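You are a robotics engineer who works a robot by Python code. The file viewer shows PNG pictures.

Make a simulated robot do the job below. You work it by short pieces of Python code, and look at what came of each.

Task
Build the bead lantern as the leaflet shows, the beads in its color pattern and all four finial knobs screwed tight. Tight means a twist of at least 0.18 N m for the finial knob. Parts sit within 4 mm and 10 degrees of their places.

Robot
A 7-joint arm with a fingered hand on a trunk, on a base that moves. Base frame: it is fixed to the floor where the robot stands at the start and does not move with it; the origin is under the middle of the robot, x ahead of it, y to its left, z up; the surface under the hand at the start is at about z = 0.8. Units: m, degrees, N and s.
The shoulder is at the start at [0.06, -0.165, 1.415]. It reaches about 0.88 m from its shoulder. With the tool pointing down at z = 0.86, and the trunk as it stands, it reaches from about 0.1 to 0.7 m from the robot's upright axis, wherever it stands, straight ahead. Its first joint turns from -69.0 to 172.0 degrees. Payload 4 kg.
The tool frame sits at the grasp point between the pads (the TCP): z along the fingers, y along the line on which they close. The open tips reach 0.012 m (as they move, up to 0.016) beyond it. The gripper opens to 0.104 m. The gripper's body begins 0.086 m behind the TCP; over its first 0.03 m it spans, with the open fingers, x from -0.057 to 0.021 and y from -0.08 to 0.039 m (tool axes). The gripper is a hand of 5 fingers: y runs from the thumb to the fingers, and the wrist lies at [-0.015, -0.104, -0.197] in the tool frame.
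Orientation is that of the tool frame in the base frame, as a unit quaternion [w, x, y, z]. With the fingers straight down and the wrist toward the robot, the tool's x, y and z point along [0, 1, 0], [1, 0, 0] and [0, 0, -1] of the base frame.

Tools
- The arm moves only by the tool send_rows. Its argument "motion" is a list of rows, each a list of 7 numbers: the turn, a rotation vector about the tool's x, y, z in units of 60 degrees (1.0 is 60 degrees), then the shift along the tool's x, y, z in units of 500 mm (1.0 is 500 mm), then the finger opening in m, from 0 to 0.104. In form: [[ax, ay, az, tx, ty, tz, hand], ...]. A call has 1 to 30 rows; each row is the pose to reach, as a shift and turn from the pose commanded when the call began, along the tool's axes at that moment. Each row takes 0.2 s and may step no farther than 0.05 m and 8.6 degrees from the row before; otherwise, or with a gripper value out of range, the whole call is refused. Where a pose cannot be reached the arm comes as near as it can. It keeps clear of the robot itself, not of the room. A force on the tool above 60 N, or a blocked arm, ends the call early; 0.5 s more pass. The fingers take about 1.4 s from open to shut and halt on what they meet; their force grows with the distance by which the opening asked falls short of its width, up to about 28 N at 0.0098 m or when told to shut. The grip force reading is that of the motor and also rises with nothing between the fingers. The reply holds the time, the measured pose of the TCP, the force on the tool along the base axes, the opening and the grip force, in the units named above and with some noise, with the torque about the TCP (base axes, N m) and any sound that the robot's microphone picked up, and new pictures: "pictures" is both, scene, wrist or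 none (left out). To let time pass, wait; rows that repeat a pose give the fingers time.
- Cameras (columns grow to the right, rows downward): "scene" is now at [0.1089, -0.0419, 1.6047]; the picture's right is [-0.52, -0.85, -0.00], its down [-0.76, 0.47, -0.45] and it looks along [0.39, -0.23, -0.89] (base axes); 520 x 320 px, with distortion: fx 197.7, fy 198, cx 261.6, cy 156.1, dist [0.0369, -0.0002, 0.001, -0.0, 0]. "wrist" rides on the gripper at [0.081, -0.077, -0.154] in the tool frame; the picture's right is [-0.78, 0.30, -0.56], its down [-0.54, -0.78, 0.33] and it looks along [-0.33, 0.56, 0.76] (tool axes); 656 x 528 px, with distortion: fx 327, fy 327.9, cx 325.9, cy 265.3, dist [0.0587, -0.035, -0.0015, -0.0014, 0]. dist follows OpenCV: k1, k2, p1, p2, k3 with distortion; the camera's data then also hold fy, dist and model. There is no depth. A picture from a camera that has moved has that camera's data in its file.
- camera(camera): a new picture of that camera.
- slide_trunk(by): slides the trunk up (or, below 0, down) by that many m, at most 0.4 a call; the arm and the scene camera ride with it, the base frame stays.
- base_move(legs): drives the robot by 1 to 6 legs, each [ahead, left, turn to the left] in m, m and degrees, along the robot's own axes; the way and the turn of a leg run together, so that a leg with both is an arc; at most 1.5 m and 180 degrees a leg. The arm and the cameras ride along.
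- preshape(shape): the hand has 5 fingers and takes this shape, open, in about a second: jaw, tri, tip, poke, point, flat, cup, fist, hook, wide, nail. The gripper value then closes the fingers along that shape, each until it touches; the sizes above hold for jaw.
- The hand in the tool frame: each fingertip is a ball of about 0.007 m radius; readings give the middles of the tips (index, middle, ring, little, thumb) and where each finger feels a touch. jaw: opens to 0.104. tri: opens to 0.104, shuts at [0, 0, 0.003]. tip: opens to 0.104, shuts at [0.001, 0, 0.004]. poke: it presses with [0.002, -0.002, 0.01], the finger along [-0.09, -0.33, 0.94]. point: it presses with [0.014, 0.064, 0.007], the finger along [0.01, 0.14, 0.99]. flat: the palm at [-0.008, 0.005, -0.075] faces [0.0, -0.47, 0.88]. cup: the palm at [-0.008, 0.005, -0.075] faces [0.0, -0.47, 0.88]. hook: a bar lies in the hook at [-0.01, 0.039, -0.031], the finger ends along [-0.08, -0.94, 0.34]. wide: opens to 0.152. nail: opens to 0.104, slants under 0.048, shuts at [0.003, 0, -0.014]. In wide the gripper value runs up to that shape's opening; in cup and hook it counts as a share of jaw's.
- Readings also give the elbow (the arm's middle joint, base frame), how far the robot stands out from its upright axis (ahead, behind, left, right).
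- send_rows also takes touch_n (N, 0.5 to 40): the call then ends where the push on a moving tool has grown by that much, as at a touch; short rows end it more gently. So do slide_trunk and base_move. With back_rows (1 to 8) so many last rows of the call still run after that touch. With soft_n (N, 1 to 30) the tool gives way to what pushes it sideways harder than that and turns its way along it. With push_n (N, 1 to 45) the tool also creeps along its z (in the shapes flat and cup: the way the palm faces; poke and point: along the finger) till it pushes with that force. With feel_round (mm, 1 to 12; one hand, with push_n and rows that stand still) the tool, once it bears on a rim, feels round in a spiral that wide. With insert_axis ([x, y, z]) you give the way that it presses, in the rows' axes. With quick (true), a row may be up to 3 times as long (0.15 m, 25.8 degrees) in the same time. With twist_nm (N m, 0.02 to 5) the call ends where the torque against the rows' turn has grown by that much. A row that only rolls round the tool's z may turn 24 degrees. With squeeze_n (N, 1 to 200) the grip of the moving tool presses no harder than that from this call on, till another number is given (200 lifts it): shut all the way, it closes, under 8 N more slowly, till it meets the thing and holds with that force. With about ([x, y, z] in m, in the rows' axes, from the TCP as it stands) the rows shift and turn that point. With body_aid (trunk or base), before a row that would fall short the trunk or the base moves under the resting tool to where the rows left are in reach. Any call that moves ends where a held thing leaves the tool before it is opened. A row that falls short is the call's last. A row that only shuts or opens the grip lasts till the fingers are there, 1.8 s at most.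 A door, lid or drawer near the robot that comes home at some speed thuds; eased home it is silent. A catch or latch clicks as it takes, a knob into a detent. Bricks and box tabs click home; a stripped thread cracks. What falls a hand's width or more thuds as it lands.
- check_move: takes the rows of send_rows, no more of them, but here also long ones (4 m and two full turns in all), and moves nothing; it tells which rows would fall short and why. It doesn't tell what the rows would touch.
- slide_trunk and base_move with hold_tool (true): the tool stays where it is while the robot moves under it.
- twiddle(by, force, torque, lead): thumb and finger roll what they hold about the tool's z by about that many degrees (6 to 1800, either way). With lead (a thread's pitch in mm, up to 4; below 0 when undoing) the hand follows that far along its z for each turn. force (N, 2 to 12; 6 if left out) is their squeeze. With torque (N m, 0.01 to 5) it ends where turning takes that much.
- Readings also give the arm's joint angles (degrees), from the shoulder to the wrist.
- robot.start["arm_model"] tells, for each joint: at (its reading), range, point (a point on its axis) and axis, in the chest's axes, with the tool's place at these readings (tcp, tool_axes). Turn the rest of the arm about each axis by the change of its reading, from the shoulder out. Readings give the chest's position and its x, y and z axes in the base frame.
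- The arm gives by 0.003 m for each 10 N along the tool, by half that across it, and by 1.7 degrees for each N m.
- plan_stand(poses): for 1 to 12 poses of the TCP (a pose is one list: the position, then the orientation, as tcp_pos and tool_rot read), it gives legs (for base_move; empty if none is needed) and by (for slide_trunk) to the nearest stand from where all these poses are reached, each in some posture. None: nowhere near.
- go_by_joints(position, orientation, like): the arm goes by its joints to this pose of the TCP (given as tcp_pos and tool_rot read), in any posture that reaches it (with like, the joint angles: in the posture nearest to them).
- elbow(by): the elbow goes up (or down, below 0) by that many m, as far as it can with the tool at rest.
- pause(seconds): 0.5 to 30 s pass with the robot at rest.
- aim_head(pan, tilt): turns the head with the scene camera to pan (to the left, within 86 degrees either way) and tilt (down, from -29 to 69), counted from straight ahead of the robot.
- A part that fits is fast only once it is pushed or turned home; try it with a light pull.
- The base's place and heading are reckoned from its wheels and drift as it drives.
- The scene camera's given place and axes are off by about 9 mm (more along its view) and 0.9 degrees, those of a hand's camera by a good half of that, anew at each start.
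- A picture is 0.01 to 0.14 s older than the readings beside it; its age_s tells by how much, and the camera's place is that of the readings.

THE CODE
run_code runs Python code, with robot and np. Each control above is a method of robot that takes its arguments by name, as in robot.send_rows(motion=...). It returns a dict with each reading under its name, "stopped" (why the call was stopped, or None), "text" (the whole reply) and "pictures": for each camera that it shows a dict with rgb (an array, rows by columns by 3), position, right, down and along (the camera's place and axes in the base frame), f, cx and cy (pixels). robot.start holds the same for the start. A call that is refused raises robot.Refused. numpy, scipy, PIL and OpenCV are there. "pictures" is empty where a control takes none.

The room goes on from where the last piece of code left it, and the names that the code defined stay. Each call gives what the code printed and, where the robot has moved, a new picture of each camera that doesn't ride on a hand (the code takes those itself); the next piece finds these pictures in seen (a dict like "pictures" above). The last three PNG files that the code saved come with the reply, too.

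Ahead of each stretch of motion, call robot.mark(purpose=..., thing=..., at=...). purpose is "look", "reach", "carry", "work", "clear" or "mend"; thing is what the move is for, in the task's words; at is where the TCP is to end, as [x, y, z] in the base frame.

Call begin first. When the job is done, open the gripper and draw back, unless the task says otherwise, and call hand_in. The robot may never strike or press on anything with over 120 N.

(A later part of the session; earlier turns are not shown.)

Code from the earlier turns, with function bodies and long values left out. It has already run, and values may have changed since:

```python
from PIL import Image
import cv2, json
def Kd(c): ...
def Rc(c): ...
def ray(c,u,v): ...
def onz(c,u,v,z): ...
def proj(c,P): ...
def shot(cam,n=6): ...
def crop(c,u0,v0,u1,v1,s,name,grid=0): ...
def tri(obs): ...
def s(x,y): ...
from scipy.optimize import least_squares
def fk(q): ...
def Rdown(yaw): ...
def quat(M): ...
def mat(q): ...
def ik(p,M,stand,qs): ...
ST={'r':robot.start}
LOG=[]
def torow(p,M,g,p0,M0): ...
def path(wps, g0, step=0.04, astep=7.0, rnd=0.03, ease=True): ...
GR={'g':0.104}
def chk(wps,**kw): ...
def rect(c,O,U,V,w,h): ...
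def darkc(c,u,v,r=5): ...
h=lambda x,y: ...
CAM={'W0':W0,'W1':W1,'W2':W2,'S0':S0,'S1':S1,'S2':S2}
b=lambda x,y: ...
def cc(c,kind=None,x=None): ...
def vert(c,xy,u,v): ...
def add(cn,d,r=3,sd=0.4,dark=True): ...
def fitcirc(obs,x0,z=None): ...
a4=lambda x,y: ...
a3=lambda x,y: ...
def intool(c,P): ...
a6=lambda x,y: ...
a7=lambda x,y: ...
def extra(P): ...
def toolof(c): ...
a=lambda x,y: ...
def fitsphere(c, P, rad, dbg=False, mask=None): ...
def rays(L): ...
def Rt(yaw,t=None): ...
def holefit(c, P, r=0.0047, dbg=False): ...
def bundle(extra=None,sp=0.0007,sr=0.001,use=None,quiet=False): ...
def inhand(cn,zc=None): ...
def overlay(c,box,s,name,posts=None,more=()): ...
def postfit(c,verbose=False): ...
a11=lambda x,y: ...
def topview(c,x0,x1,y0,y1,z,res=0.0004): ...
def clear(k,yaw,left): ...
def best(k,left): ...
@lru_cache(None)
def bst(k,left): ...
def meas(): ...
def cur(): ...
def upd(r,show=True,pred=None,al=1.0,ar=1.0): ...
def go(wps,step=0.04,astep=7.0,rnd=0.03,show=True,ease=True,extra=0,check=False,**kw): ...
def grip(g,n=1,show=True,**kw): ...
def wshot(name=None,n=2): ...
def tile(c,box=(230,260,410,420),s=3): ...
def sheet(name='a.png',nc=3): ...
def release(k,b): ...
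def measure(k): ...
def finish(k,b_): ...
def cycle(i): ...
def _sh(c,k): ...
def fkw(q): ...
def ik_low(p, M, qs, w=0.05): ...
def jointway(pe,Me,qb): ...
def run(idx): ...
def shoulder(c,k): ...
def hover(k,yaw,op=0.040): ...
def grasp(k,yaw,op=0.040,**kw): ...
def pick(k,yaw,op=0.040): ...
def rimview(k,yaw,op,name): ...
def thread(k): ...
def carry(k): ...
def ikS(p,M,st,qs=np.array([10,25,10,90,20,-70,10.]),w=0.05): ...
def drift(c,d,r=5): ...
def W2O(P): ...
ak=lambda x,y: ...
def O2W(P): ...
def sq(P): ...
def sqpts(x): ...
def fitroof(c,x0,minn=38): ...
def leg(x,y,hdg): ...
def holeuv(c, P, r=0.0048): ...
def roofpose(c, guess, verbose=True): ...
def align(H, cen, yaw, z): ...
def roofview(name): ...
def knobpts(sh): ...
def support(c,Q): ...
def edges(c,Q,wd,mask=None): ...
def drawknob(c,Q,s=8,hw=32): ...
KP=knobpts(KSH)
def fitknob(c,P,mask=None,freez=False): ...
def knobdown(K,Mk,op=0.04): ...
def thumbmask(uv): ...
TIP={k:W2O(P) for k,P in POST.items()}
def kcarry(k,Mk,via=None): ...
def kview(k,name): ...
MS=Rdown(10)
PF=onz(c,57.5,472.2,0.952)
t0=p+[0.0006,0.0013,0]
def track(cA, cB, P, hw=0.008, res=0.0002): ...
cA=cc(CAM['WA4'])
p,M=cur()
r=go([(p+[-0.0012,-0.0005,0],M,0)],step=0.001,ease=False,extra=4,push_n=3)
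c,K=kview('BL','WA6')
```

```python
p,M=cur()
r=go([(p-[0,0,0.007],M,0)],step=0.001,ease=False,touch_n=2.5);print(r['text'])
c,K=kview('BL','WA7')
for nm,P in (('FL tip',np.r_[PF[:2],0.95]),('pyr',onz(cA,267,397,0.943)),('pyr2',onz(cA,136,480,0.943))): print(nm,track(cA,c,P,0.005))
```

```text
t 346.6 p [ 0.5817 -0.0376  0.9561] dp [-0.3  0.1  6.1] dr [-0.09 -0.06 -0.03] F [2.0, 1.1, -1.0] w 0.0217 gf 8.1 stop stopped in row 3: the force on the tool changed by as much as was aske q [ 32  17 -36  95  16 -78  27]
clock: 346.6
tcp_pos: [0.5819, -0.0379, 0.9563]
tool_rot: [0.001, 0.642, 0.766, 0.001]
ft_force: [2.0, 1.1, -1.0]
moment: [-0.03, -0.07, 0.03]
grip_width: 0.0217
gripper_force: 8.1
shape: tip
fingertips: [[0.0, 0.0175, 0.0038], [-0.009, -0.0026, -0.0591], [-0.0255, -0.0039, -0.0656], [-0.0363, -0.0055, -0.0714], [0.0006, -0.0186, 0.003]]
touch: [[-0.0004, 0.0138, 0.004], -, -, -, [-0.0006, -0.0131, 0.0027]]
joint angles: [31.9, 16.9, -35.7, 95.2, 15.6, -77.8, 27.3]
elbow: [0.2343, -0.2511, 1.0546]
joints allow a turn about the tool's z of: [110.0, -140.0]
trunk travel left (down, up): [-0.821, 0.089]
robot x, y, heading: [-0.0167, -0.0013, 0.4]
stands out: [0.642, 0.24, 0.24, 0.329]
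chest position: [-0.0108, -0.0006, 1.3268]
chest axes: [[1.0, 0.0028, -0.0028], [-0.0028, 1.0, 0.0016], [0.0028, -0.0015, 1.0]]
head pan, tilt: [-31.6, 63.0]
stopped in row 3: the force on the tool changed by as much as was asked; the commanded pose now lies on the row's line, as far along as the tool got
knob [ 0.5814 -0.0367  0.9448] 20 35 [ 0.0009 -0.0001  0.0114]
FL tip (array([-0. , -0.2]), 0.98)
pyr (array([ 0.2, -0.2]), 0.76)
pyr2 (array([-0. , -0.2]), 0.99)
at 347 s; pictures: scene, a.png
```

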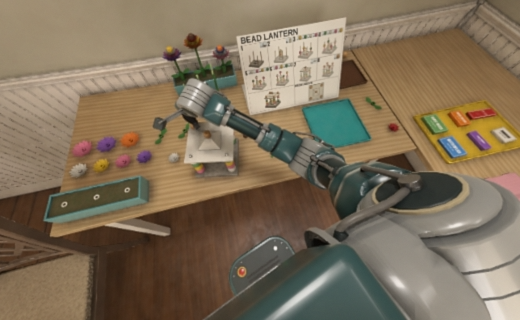

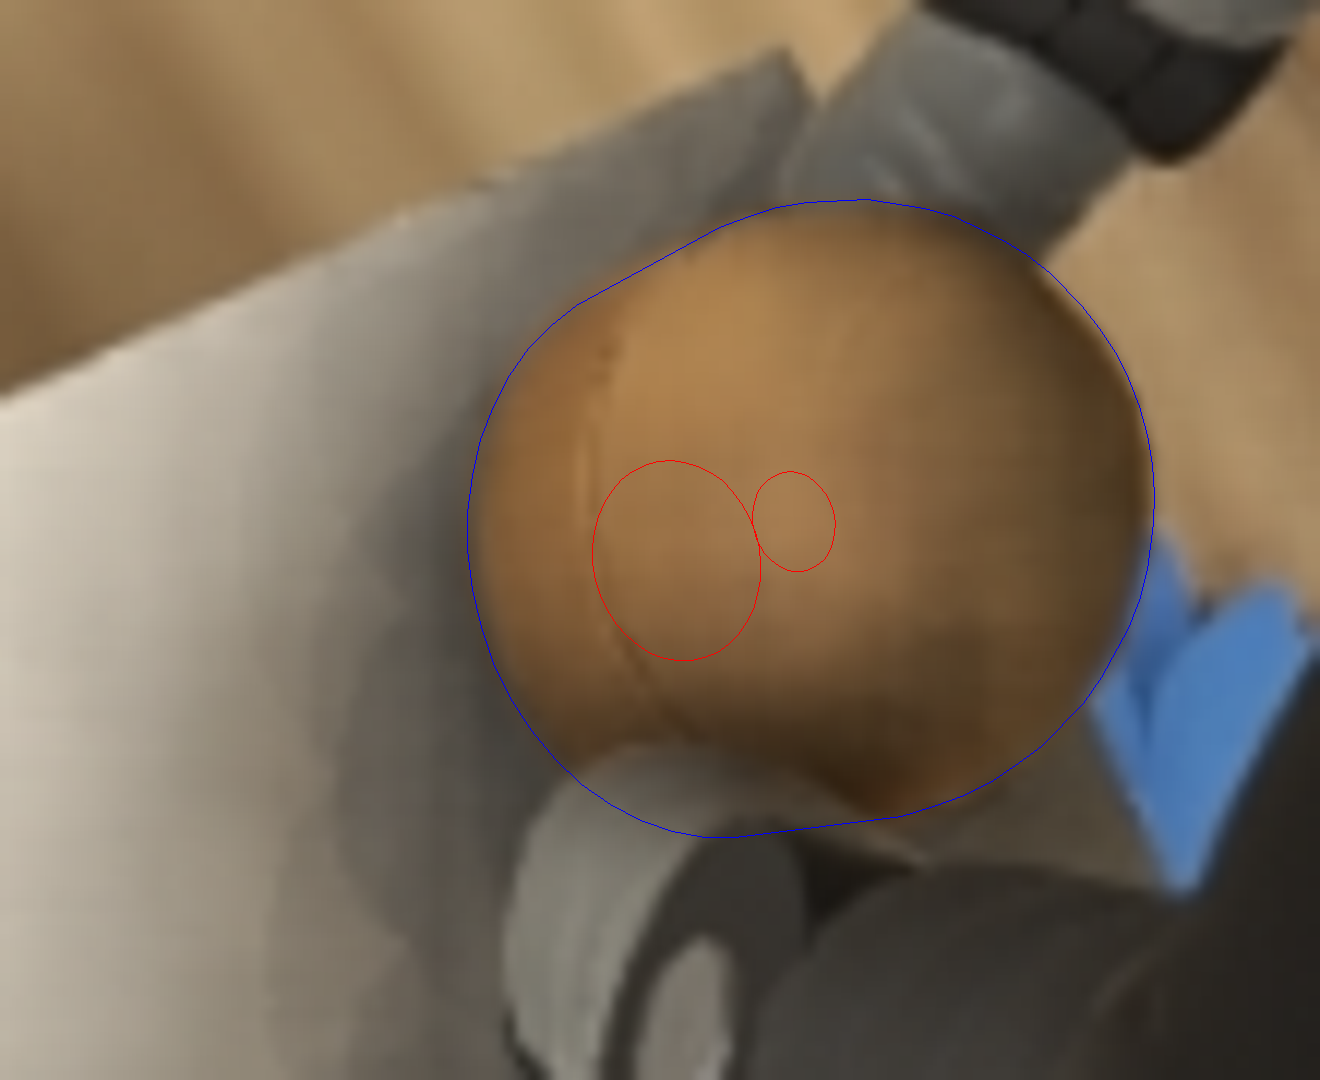

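```python
r=robot.twiddle(by=720,force=6,torque=0.25,lead=1.0);upd(r);print(r['text']);GR['g']=r['grip_width']
c=cc(wshot('WA8',5))
def kheight(c,xy,z0):
    y=np.r_[xy,z0]
    for wd in (5,2.5,2):
        E=edges(c,KP+y,wd,thumbmask);s_=least_squares(lambda x:np.r_[np.nan_to_num(support(c,KP+x)[0]-E),(x[:2]-xy)/0.0002],y,loss='cauchy',f_scale=0.6,x_scale=0.001);y=s_.x
    return y,int(((np.abs(s_.fun[:60])<0.6)&~np.isnan(E)).sum())
sh=np.mean([track(cA,c,P,0.005)[0] for P in (np.r_[PF[:2],0.95],onz(cA,136,480,0.943))],0);print(sh)
y,n=kheight(c,np.array([0.5814,-0.0365])+sh/1000,0.943);print(y,n)
Image.fromarray(drawknob(c,KP+y,8,55)).save('a.png')
```

```text
t 380.7 p [ 0.5815 -0.0374  0.9547] dp [-0.2  0.2 -1.4] dr [-0.02  0.    0.03] F [-0.6, 0.6, -1.2] w 0.0301 gf 0.2 stop None q [ 32  17 -36  95  16 -78  27]
clock: 380.7
tcp_pos: [0.5814, -0.0372, 0.9543]
tool_rot: [0.0, 0.642, 0.766, 0.001]
ft_force: [-0.6, 0.6, -1.2]
moment: [0.03, 0.01, -0.01]
grip_width: 0.0301
gripper_force: 0.2
shape: tip
fingertips: [[0.007, 0.0222, 0.0044], [-0.0075, -0.0026, -0.0505], [-0.0246, -0.0062, -0.0581], [-0.0365, -0.0073, -0.0666], [-0.006, -0.0217, 0.0028]]
joint angles: [31.8, 16.9, -35.8, 95.0, 15.5, -77.7, 27.3]
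elbow: [0.2282, -0.2502, 1.0566]
trunk travel left (down, up): [-0.821, 0.089]
robot x, y, heading: [-0.0167, -0.0013, 0.4]
stands out: [0.643, 0.24, 0.24, 0.329]
chest position: [-0.0111, -0.0009, 1.3268]
chest axes: [[1.0, 0.0027, -0.0025], [-0.0027, 1.0, 0.0017], [0.0025, -0.0017, 1.0]]
head pan, tilt: [-31.6, 63.0]
fingers rolled: 718.0
strokes: 17
[ 0.3 -0.2]
[ 0.5818 -0.0367  0.942 ] 30
at 381 s; pictures: scene, a.png
```

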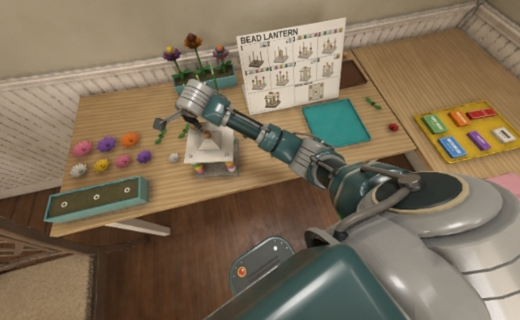

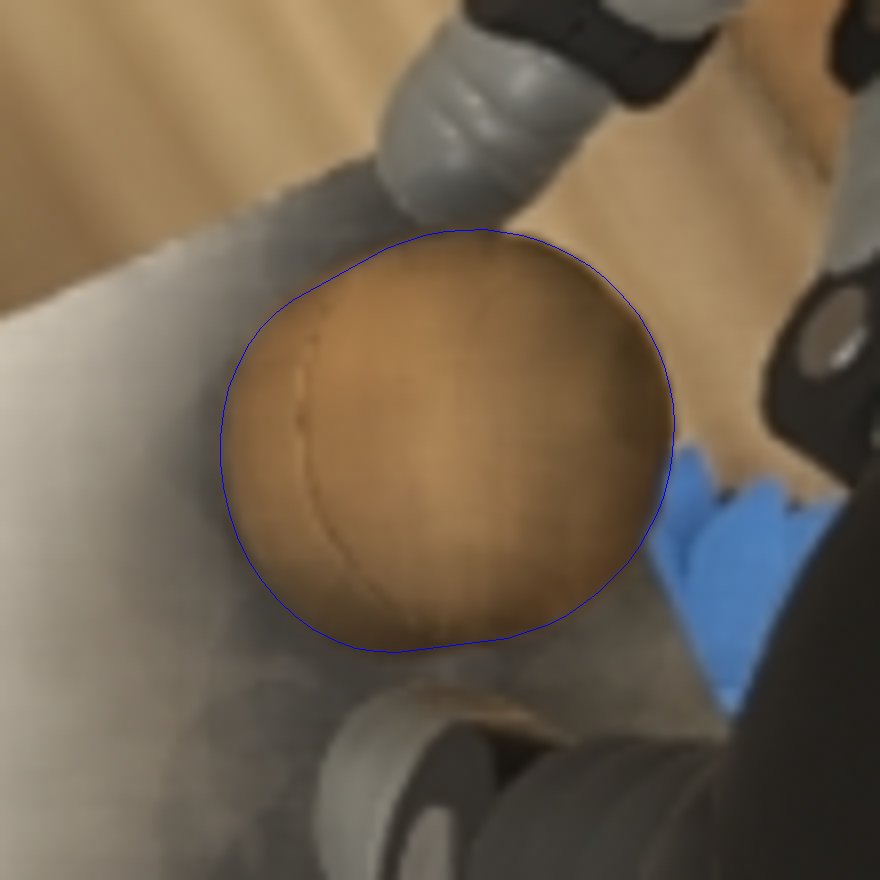

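```python
def tw(by=720,lead=1.0,torque=0.25,force=6):
    r=robot.twiddle(by=by,force=force,torque=torque,lead=lead);upd(r);GR['g']=r['grip_width']
    print('\n'.join(r['text'].split('\n')[-4:]),'| moment',r['moment']);return r
r=tw()
c=cc(wshot('WA9',5))
sh=np.array([track(cA,c,P,0.005)[0] for P in (np.r_[PF[:2],0.95],onz(cA,136,480,0.943))]);print(sh)
y,n=kheight(c,np.array([0.5814,-0.0365])+sh.mean(0)/1000,0.941);print(y,n)
Image.fromarray(drawknob(c,KP+y,8,55)).save('a.png')
```

```text
t 445.5 p [ 0.5921 -0.0373  0.9513] dp [10.6  0.1 -3.4] dr [  0.41  -0.21 -79.31] F [1.3, -0.5, 0.8] w 0.0 gf 9.4 stop the grip shut on nothing q [ 48  17 -36  63  70 -84 -66]
head pan, tilt: [-31.6, 63.0]
fingers rolled: 593.0
strokes: 13
stopped: the grip shut on nothing | moment [-0.02, -0.01, 0.03]
[[ 5.  5.]
 [ 4. -5.]]
[ 0.5879 -0.03    0.9337] 19
at 445 s; pictures: scene, a.png
```

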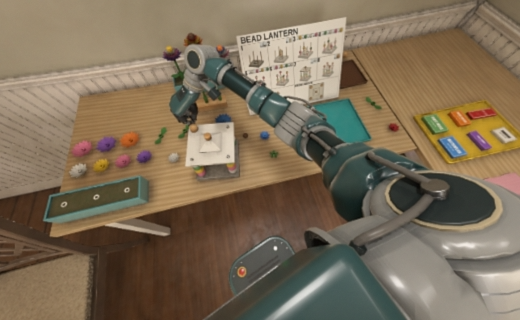

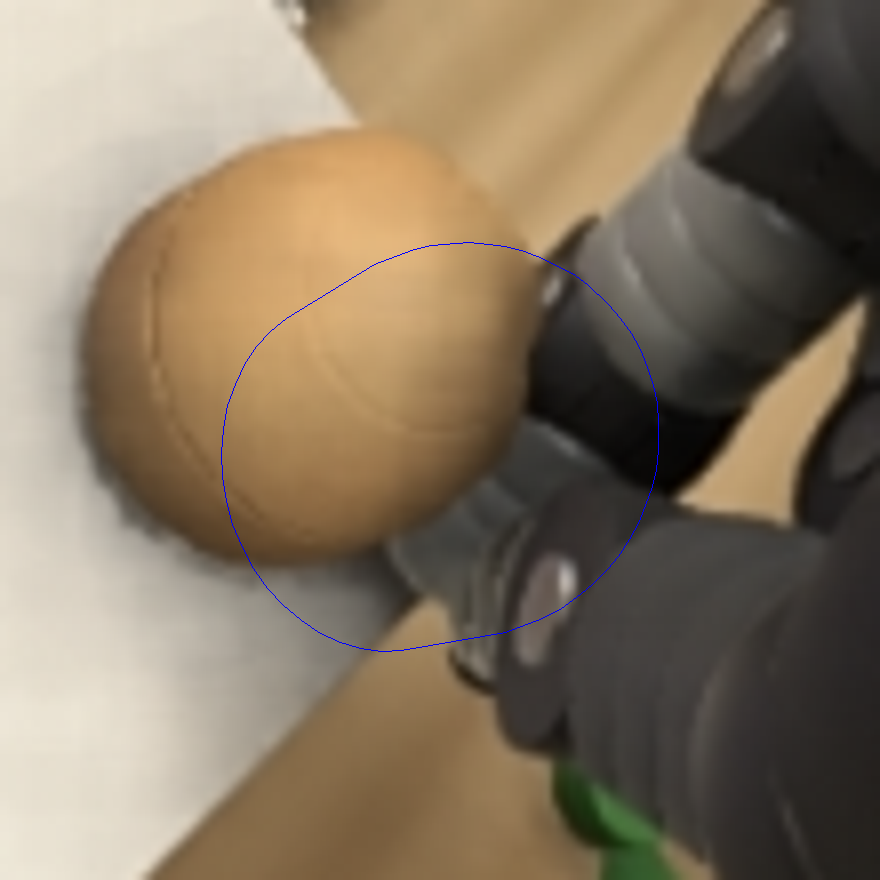

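```python
print(ST['r']['text'])
crop(CAM['WA9'],0,0,656,528,2,'a.png',50)
Sx=shot('scene',8);crop(Sx,150,80,290,200,9,'b.png',20)
c=cc(CAM['WA9']);Image.fromarray(topview(c,0.36,0.68,-0.2,0.12,0.9405,0.0003)).save('c.png')
```

```text
clock: 445.5
tcp_pos: [0.5916, -0.0368, 0.9509]
tool_rot: [0.0, 0.006, 1.0, -0.003]
ft_force: [1.3, -0.5, 0.8]
mean force: [3.98, -0.62, 5.97]
moment: [-0.02, -0.01, 0.03]
grip_width: 0.0
gripper_force: 9.4
shape: tip
fingertips: [[0.0019, 0.0022, 0.0035], [-0.0093, -0.0041, -0.0511], [-0.0254, -0.0068, -0.0584], [-0.0359, -0.0081, -0.0655], [-0.004, -0.0003, 0.0028]]
joint angles: [48.3, 16.6, -36.0, 63.0, 70.2, -83.6, -66.4]
elbow: [0.3038, -0.248, 1.1216]
trunk travel left (down, up): [-0.821, 0.089]
robot x, y, heading: [-0.0167, -0.0013, 0.4]
stands out: [0.669, 0.24, 0.24, 0.33]
chest position: [-0.0111, -0.0017, 1.3253]
chest axes: [[1.0, 0.0029, -0.0031], [-0.0029, 1.0, 0.0018], [0.0031, -0.0017, 1.0]]
head pan, tilt: [-31.6, 63.0]
fingers rolled: 593.0
strokes: 13
stopped: the grip shut on nothing
at 445 s; pictures: a.png, b.png, c.png
```

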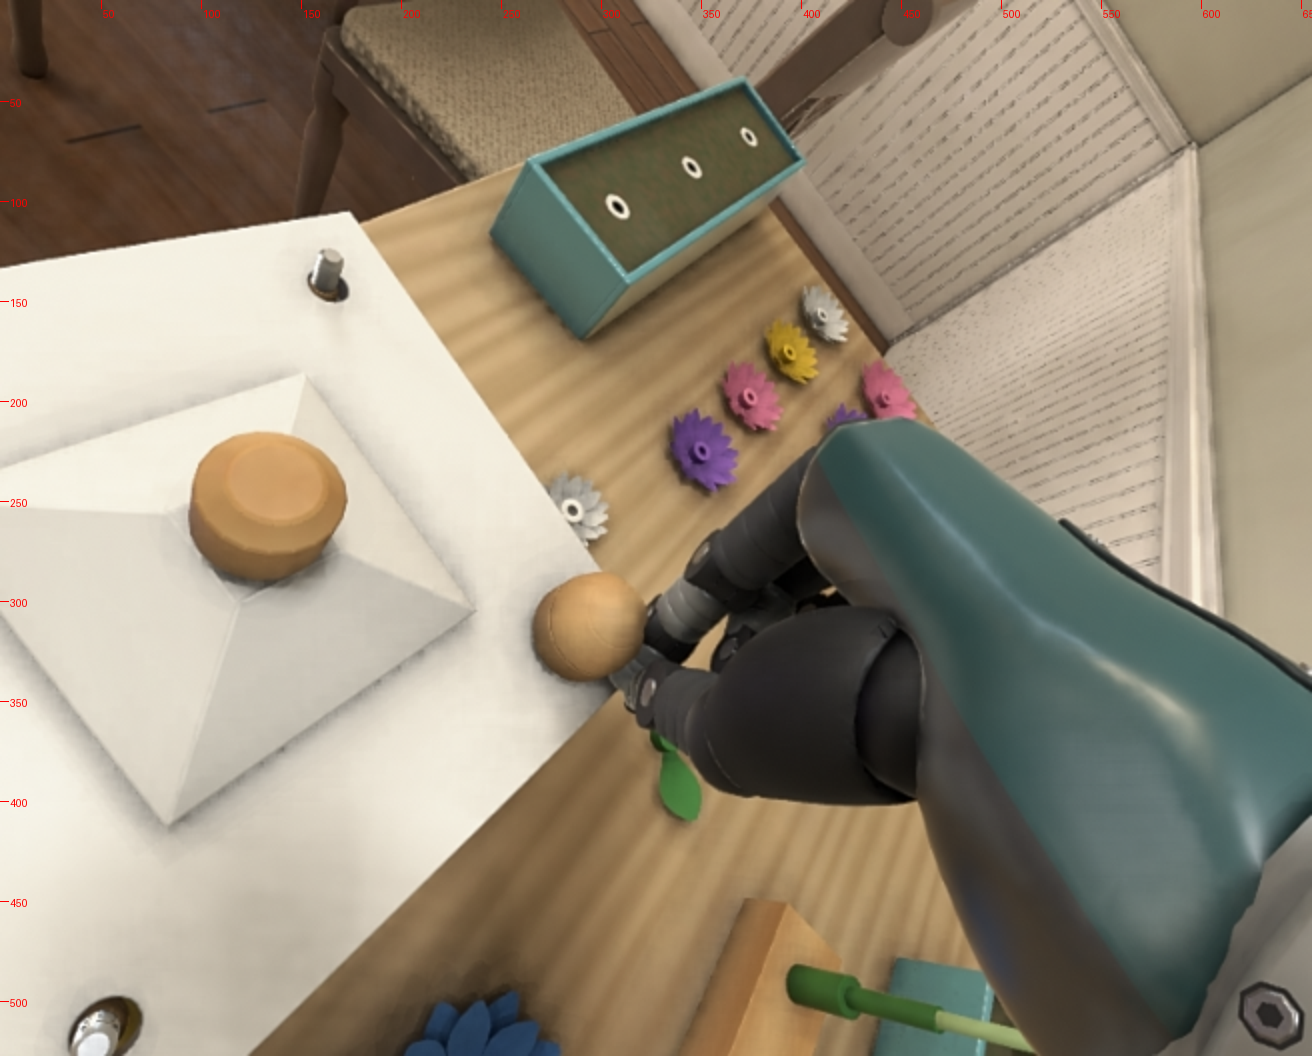

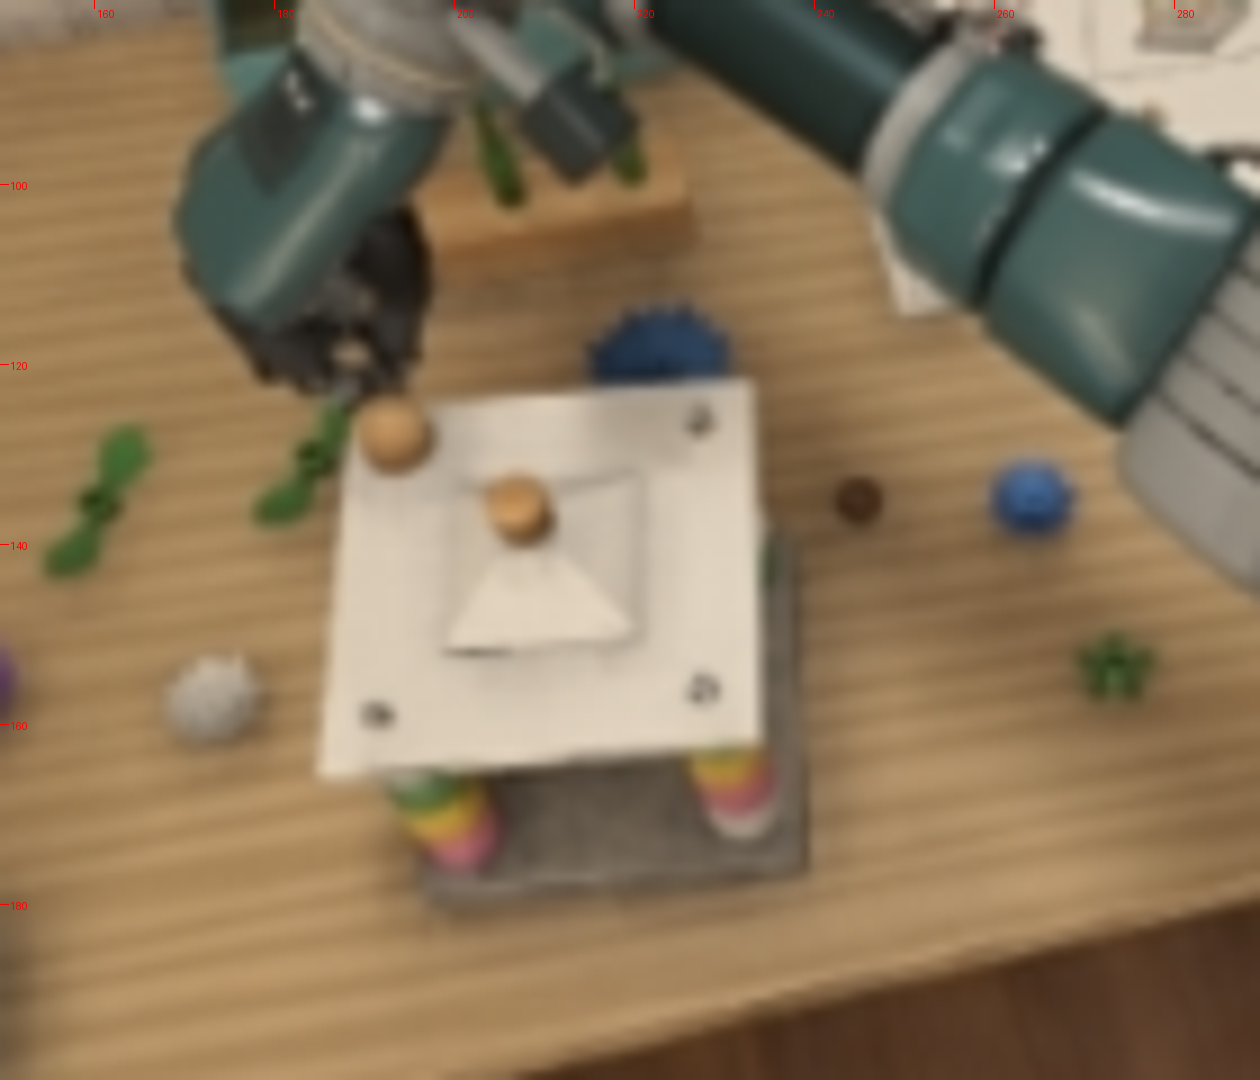

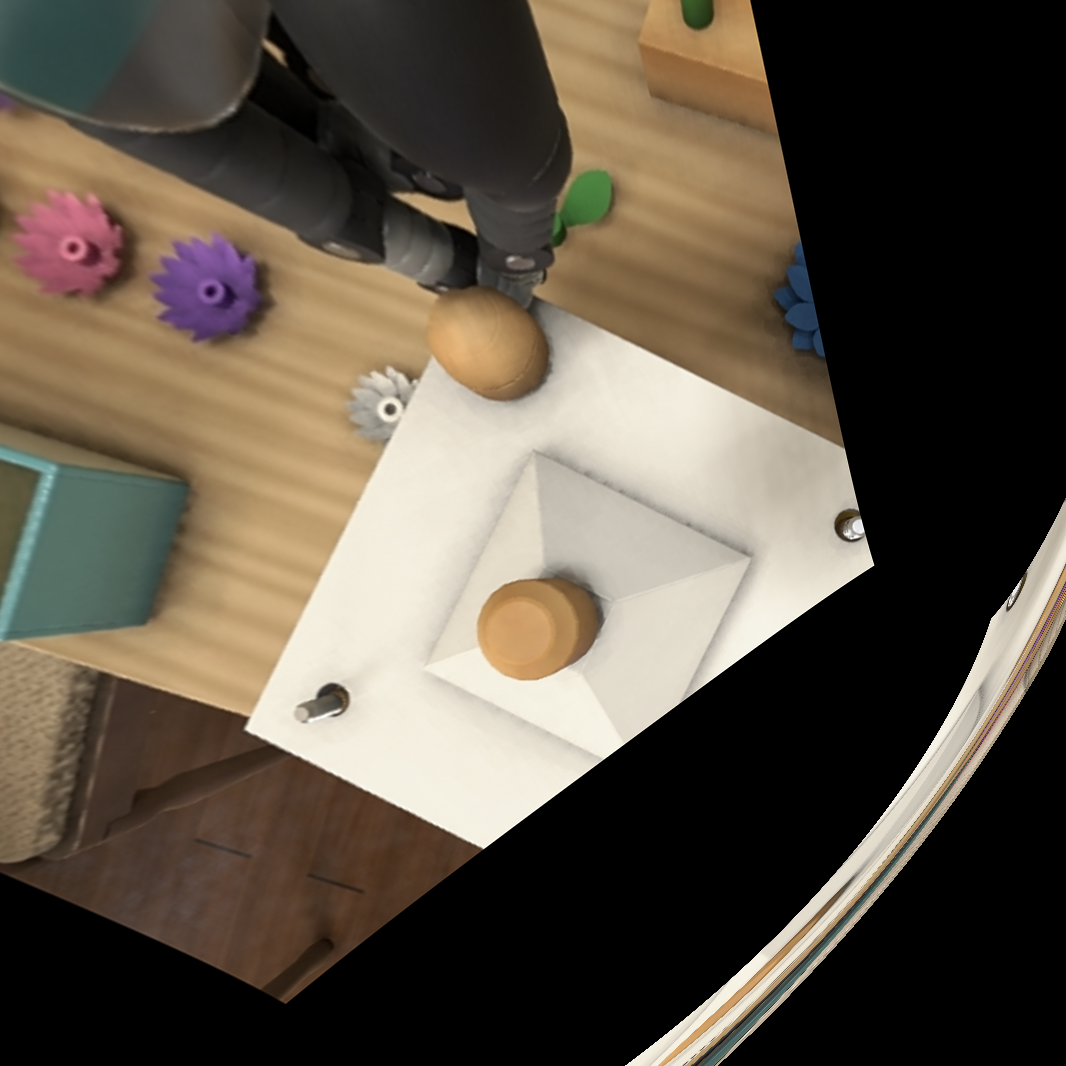

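```python
p,M=cur();GR['g']=0.0
robot.mark(purpose='mend',thing='finial knob',at=[0.575,-0.032,0.954])
go([(p+[0.004,0,0.012],M,0.0),(p+[0.004,0,0.04],M,0.02),([0.577,-0.032,1.015],Rdown(45),0.045)],step=0.025,rnd=0.008,check=True)
upd(robot.preshape(shape='tri'),al=0.3,ar=0.3);GR['g']=0.104
c=cc(wshot('WB0',5));crop(CAM['WB0'],0,150,450,528,3,'a.png',50)
Image.fromarray(topview(c,0.38,0.64,-0.19,0.07,0.9405,0.00025)).save('c.png')
```

```text
t 447.8 p [ 0.5773 -0.0324  1.0146] dp [ 0.8 -1.1 -1.1] dr [-0.01  0.24 -0.05] F [-0.3, -0.3, -0.8] w 0.0429 gf 0.1 stop None q [ 39  21 -32  94  46 -79  -9]
t 448.7 p [ 0.5774 -0.0325  1.0145] dp [ 0.5 -0.6 -0.5] dr [-0.01  0.14 -0.11] F [0.1, -0.9, 0.0] w 0.1009 gf 0.1 stop None q [ 40  21 -32  94  46 -79  -9]
at 449 s; pictures: scene, a.png, c.png
```

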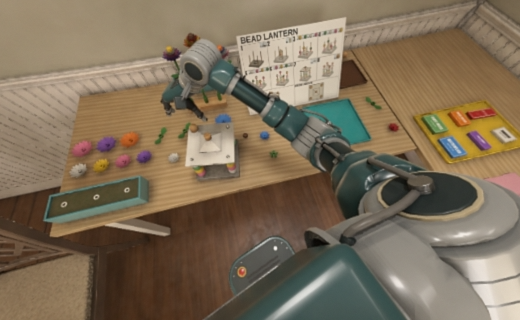

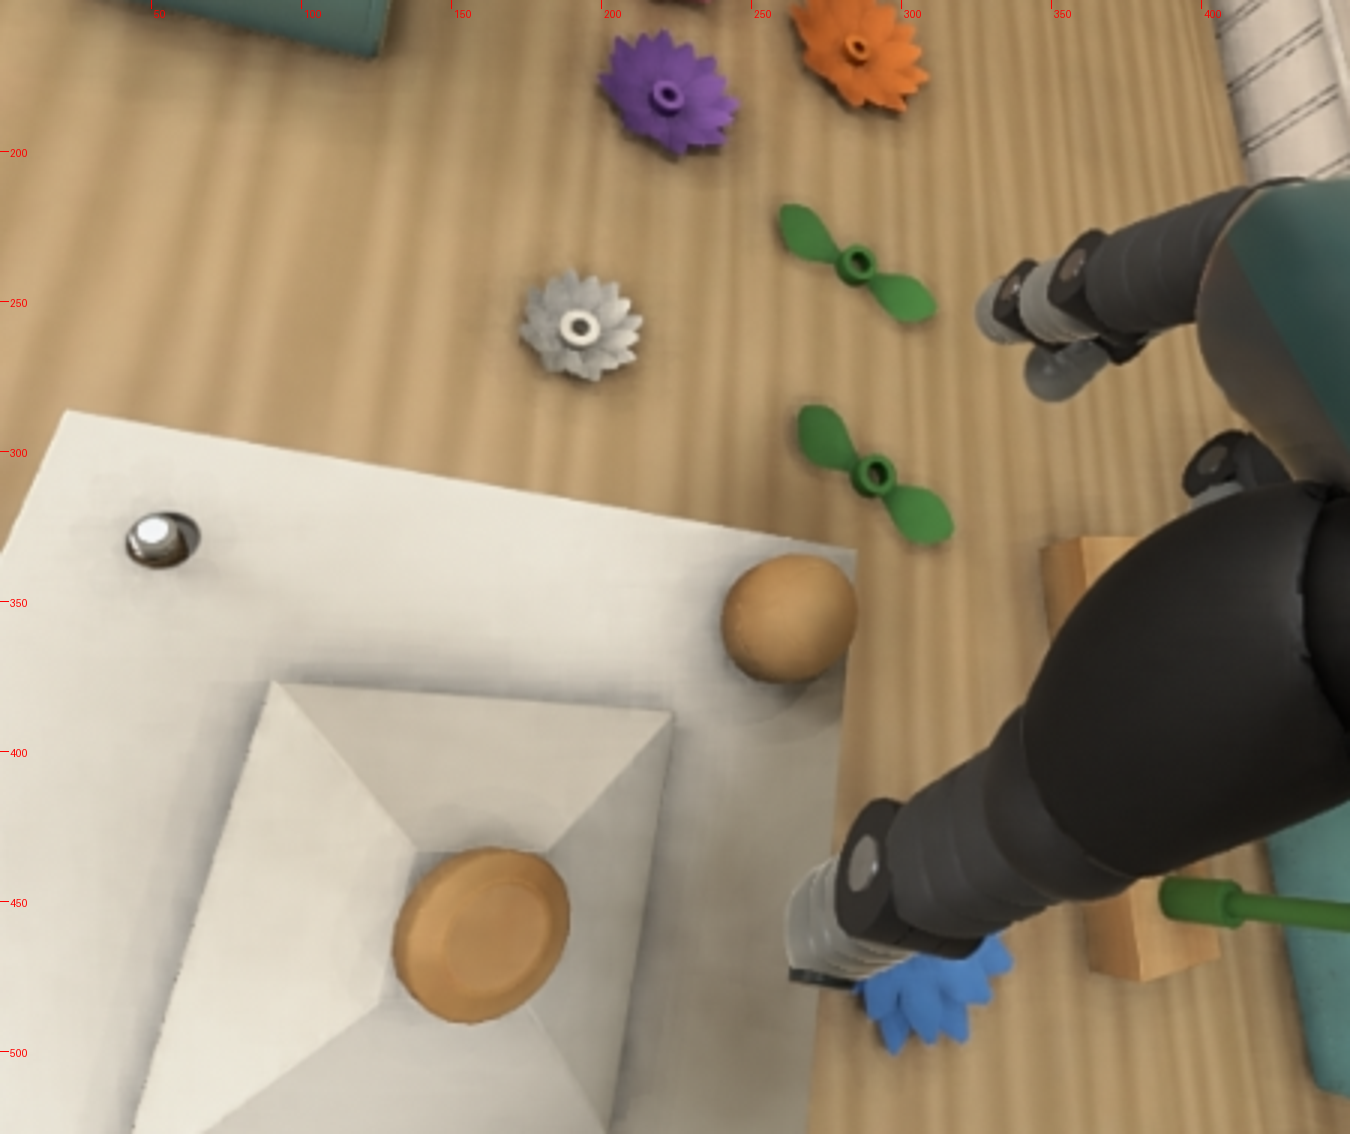

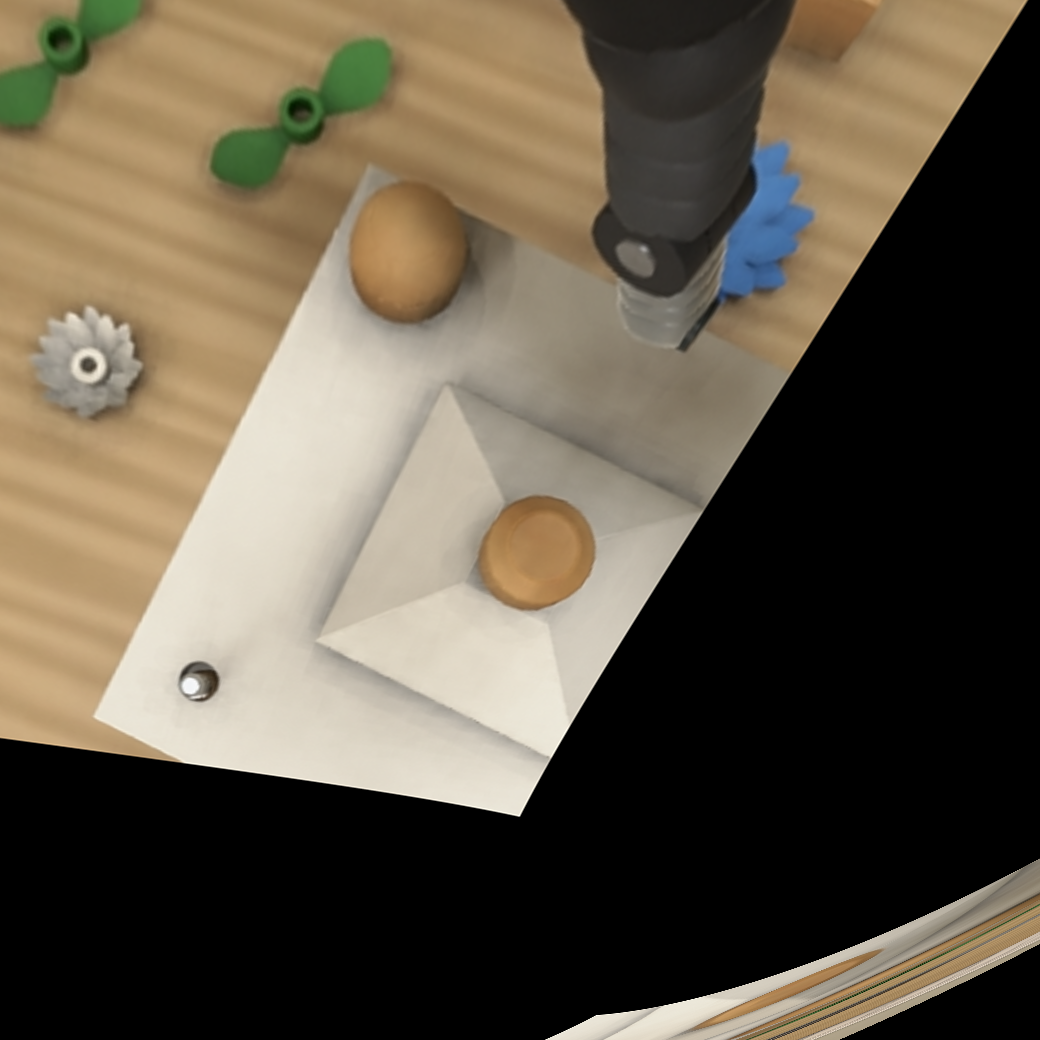

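```python
ZR=0.9408
K,n,m=fitknob(c,[0.574,-0.032,ZR]);PF=onz(c,50.5,326,0.952);print(K,n,m,PF,np.linalg.norm(K[:2]-PF[:2]))
M45=Rdown(45);PT3=np.array([0.0,-0.001,0]);tg=np.r_[K[:2],0.9535]-M45@PT3
go([(tg+[0,0,0.028],M45,0.044),(tg,M45,0.042)],step=0.018,rnd=0.005,check=True)
c=cc(wshot('WB1',4));K2,n,m=fitknob(c,K);print(K2,n,m,intool(c,K2),ST['r']['fingertips'])
Image.fromarray(drawknob(c,KP+K2,8,60)).save('a.png')
```

```text
[ 0.5722 -0.0317  0.9408] 49 60 [0.4686 0.0201 0.952 ] 0.11589175464355286
t 450.2 p [ 0.5729 -0.0314  0.9533] dp [-0.1 -1.2 -0.6] dr [-0.03  0.19 -0.1 ] F [-0.2, -0.8, 0.3] w 0.0438 gf 4.5 stop None q [ 34  21 -34  90  43 -71 -12]
[ 0.5729 -0.0319  0.9408] 42 60 [-0.0004 -0.0004  0.0125] [[0.0087, 0.0297, 0.0039], [-0.009, 0.0273, 0.004], [-0.0253, -0.007, -0.0569], [-0.0353, -0.0086, -0.0622], [-0.0003, -0.0292, 0.0027]]
at 450 s; pictures: scene, a.png
```

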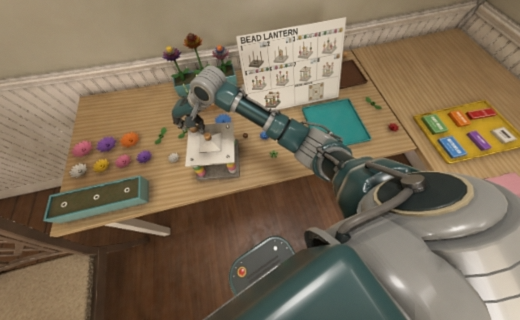

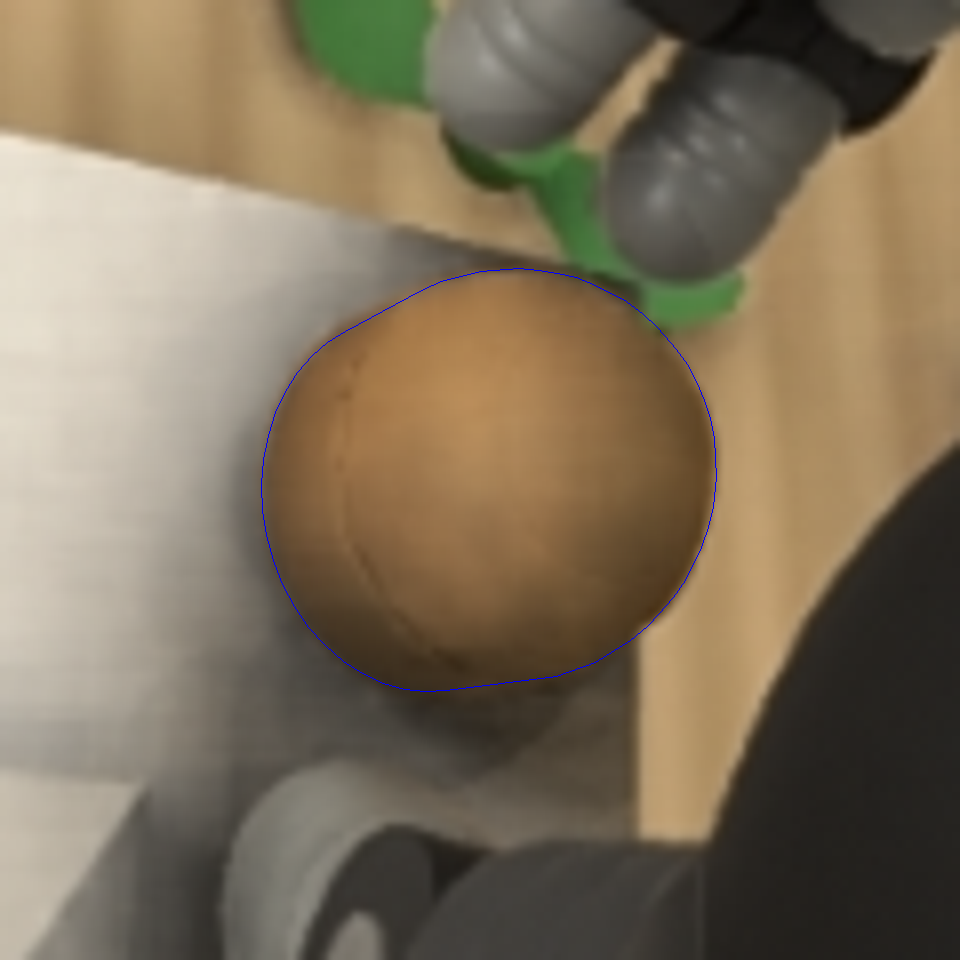

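```python
c=wshot('preT',3);Image.fromarray(c['rgb']).resize((1312,1056),Image.BICUBIC).save('a.png')
print(cur())
for l in LOG[-8:]:
    print(l['clock'],l['tcp_pos'],l['moment'],l['ft_force'],l['grip_width'],l['stopped'])
print(LOG[-4]['text'] if 'text' in LOG[-4] else '')
```

```text
(array([ 0.5729, -0.0314,  0.9533]), array([[-0.7076,  0.7067, -0.0007],
       [ 0.7067,  0.7076,  0.0009],
       [ 0.0011,  0.0002, -1.    ]]))
344.0 [0.5841, -0.036, 0.9641] [0.02, -0.01, 0.02] [0.0, 0.3, 0.2] 0.022 stopped in row 9: the force on the tool changed by as much as was asked; the commanded pose now lies on the row's line, as far along as the tool got
345.5 [0.5822, -0.0377, 0.9567] [0.02, -0.01, 0.02] [1.4, 0.3, 0.4] 0.022 None
346.6 [0.5819, -0.0379, 0.9563] [-0.03, -0.07, 0.03] [2.0, 1.1, -1.0] 0.0217 stopped in row 3: the force on the tool changed by as much as was asked; the commanded pose now lies on the row's line, as far along as the tool got
380.7 [0.5814, -0.0372, 0.9543] [0.03, 0.01, -0.01] [-0.6, 0.6, -1.2] 0.0301 None
445.5 [0.5916, -0.0368, 0.9509] [-0.02, -0.01, 0.03] [1.3, -0.5, 0.8] 0.0 the grip shut on nothing
447.8 [0.5772, -0.0333, 1.0137] [0.01, -0.03, 0.01] [-0.3, -0.3, -0.8] 0.0429 None
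448.7 [0.5772, -0.0332, 1.0139] [-0.01, -0.01, -0.02] [0.1, -0.9, 0.0] 0.1009 None
450.2 [0.5732, -0.0311, 0.9532] [0.0, -0.02, -0.01] [-0.2, -0.8, 0.3] 0.0438 None
clock: 445.5
tcp_pos: [0.5916, -0.0368, 0.9509]
tool_rot: [0.0, 0.006, 1.0, -0.003]
ft_force: [1.3, -0.5, 0.8]
mean force: [3.98, -0.62, 5.97]
moment: [-0.02, -0.01, 0.03]
grip_width: 0.0
gripper_force: 9.4
shape: tip
fingertips: [[0.0019, 0.0022, 0.0035], [-0.0093, -0.0041, -0.0511], [-0.0254, -0.0068, -0.0584], [-0.0359, -0.0081, -0.0655], [-0.004, -0.0003, 0.0028]]
joint angles: [48.3, 16.6, -36.0, 63.0, 70.2, -83.6, -66.4]
elbow: [0.3038, -0.248, 1.1216]
trunk travel left (down, up): [-0.821, 0.089]
robot x, y, heading: [-0.0167, -0.0013, 0.4]
stands out: [0.669, 0.24, 0.24, 0.33]
chest position: [-0.0111, -0.0017, 1.3253]
chest axes: [[1.0, 0.0029, -0.0031], [-0.0029, 1.0, 0.0018], [0.0031, -0.0017, 1.0]]
head pan, tilt: [-31.6, 63.0]
fingers rolled: 593.0
strokes: 13
stopped: the grip shut on nothing
at 450 s; pictures: a.png
```

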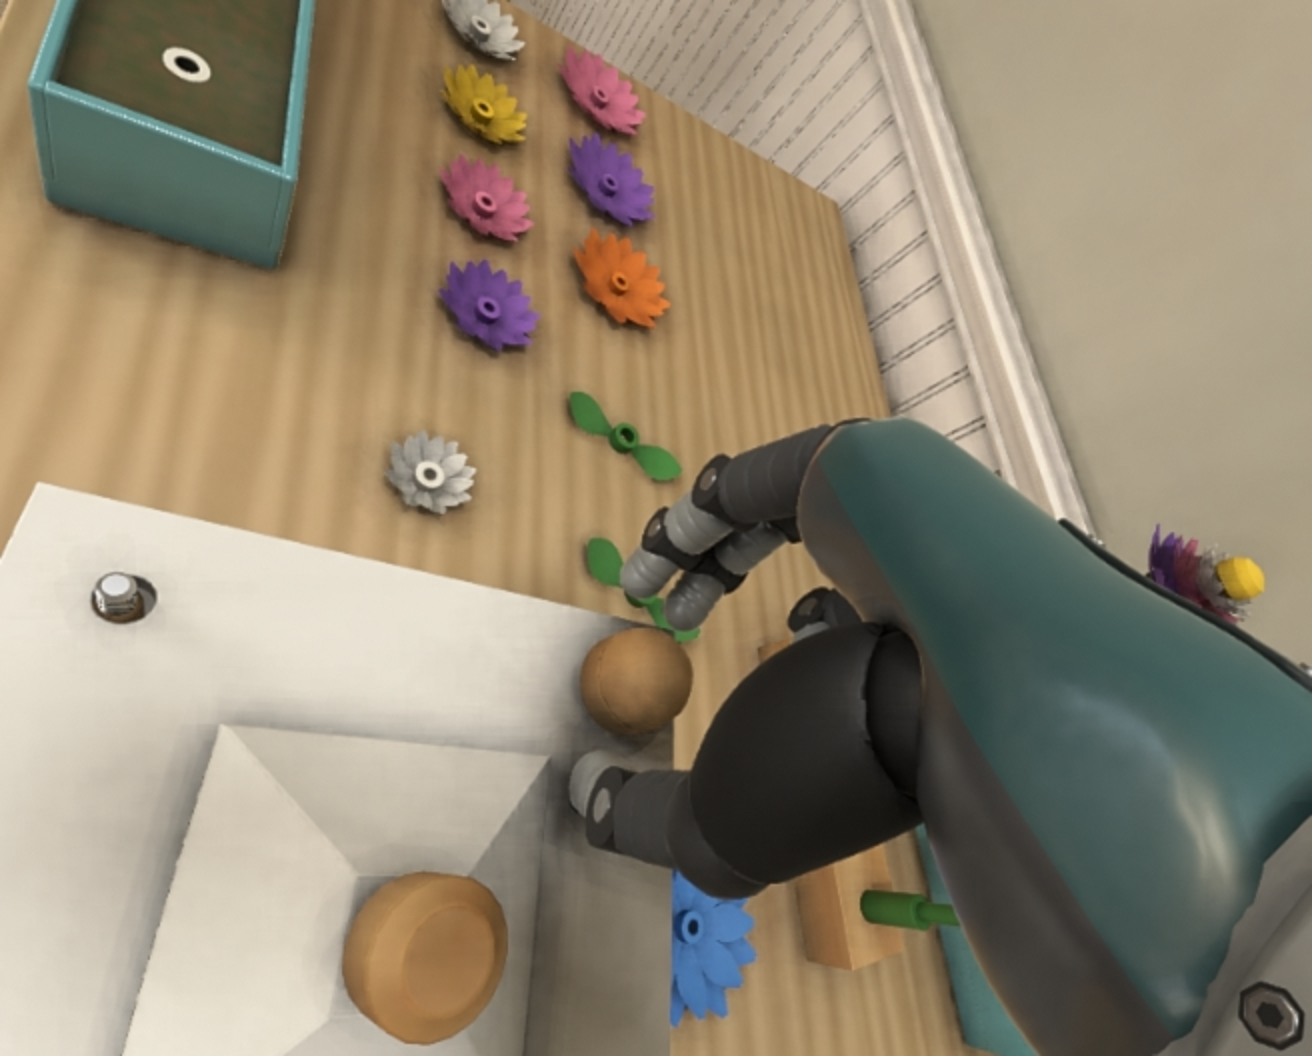

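```python
p,M=cur()
robot.mark(purpose='work',thing='finial knob',at=[float(v) for v in p])
r=grip(0.0,squeeze_n=20);print(r['moment'],r['fingertips'],[l for l in r['text'].split('\n') if 'touch' in l])
c=wshot('gT',3);Image.fromarray(c['rgb']).resize((1312,1056),Image.BICUBIC).save('a.png')
```

```text
t 451.7 p [ 0.5728 -0.0317  0.9531] dp [-0.4 -0.9 -0.6] dr [ 0.07  0.16 -0.07] F [-0.2, -0.2, -0.1] w 0.0206 gf 13.9 stop None q [ 34  21 -34  90  43 -71 -12]
[0.02, -0.01, -0.03] [[0.0084, 0.0159, 0.005], [-0.009, 0.0168, 0.0035], [-0.0249, -0.0068, -0.0579], [-0.0356, -0.0079, -0.0638], [0.0002, -0.0185, 0.0028]] ['touch: [[0.0069, 0.0123, 0.0042], [-0.0063, 0.0136, 0.0042], -, -, [-0.0003, -0.0135, 0.0027]]']
at 452 s; pictures: scene, a.png
```

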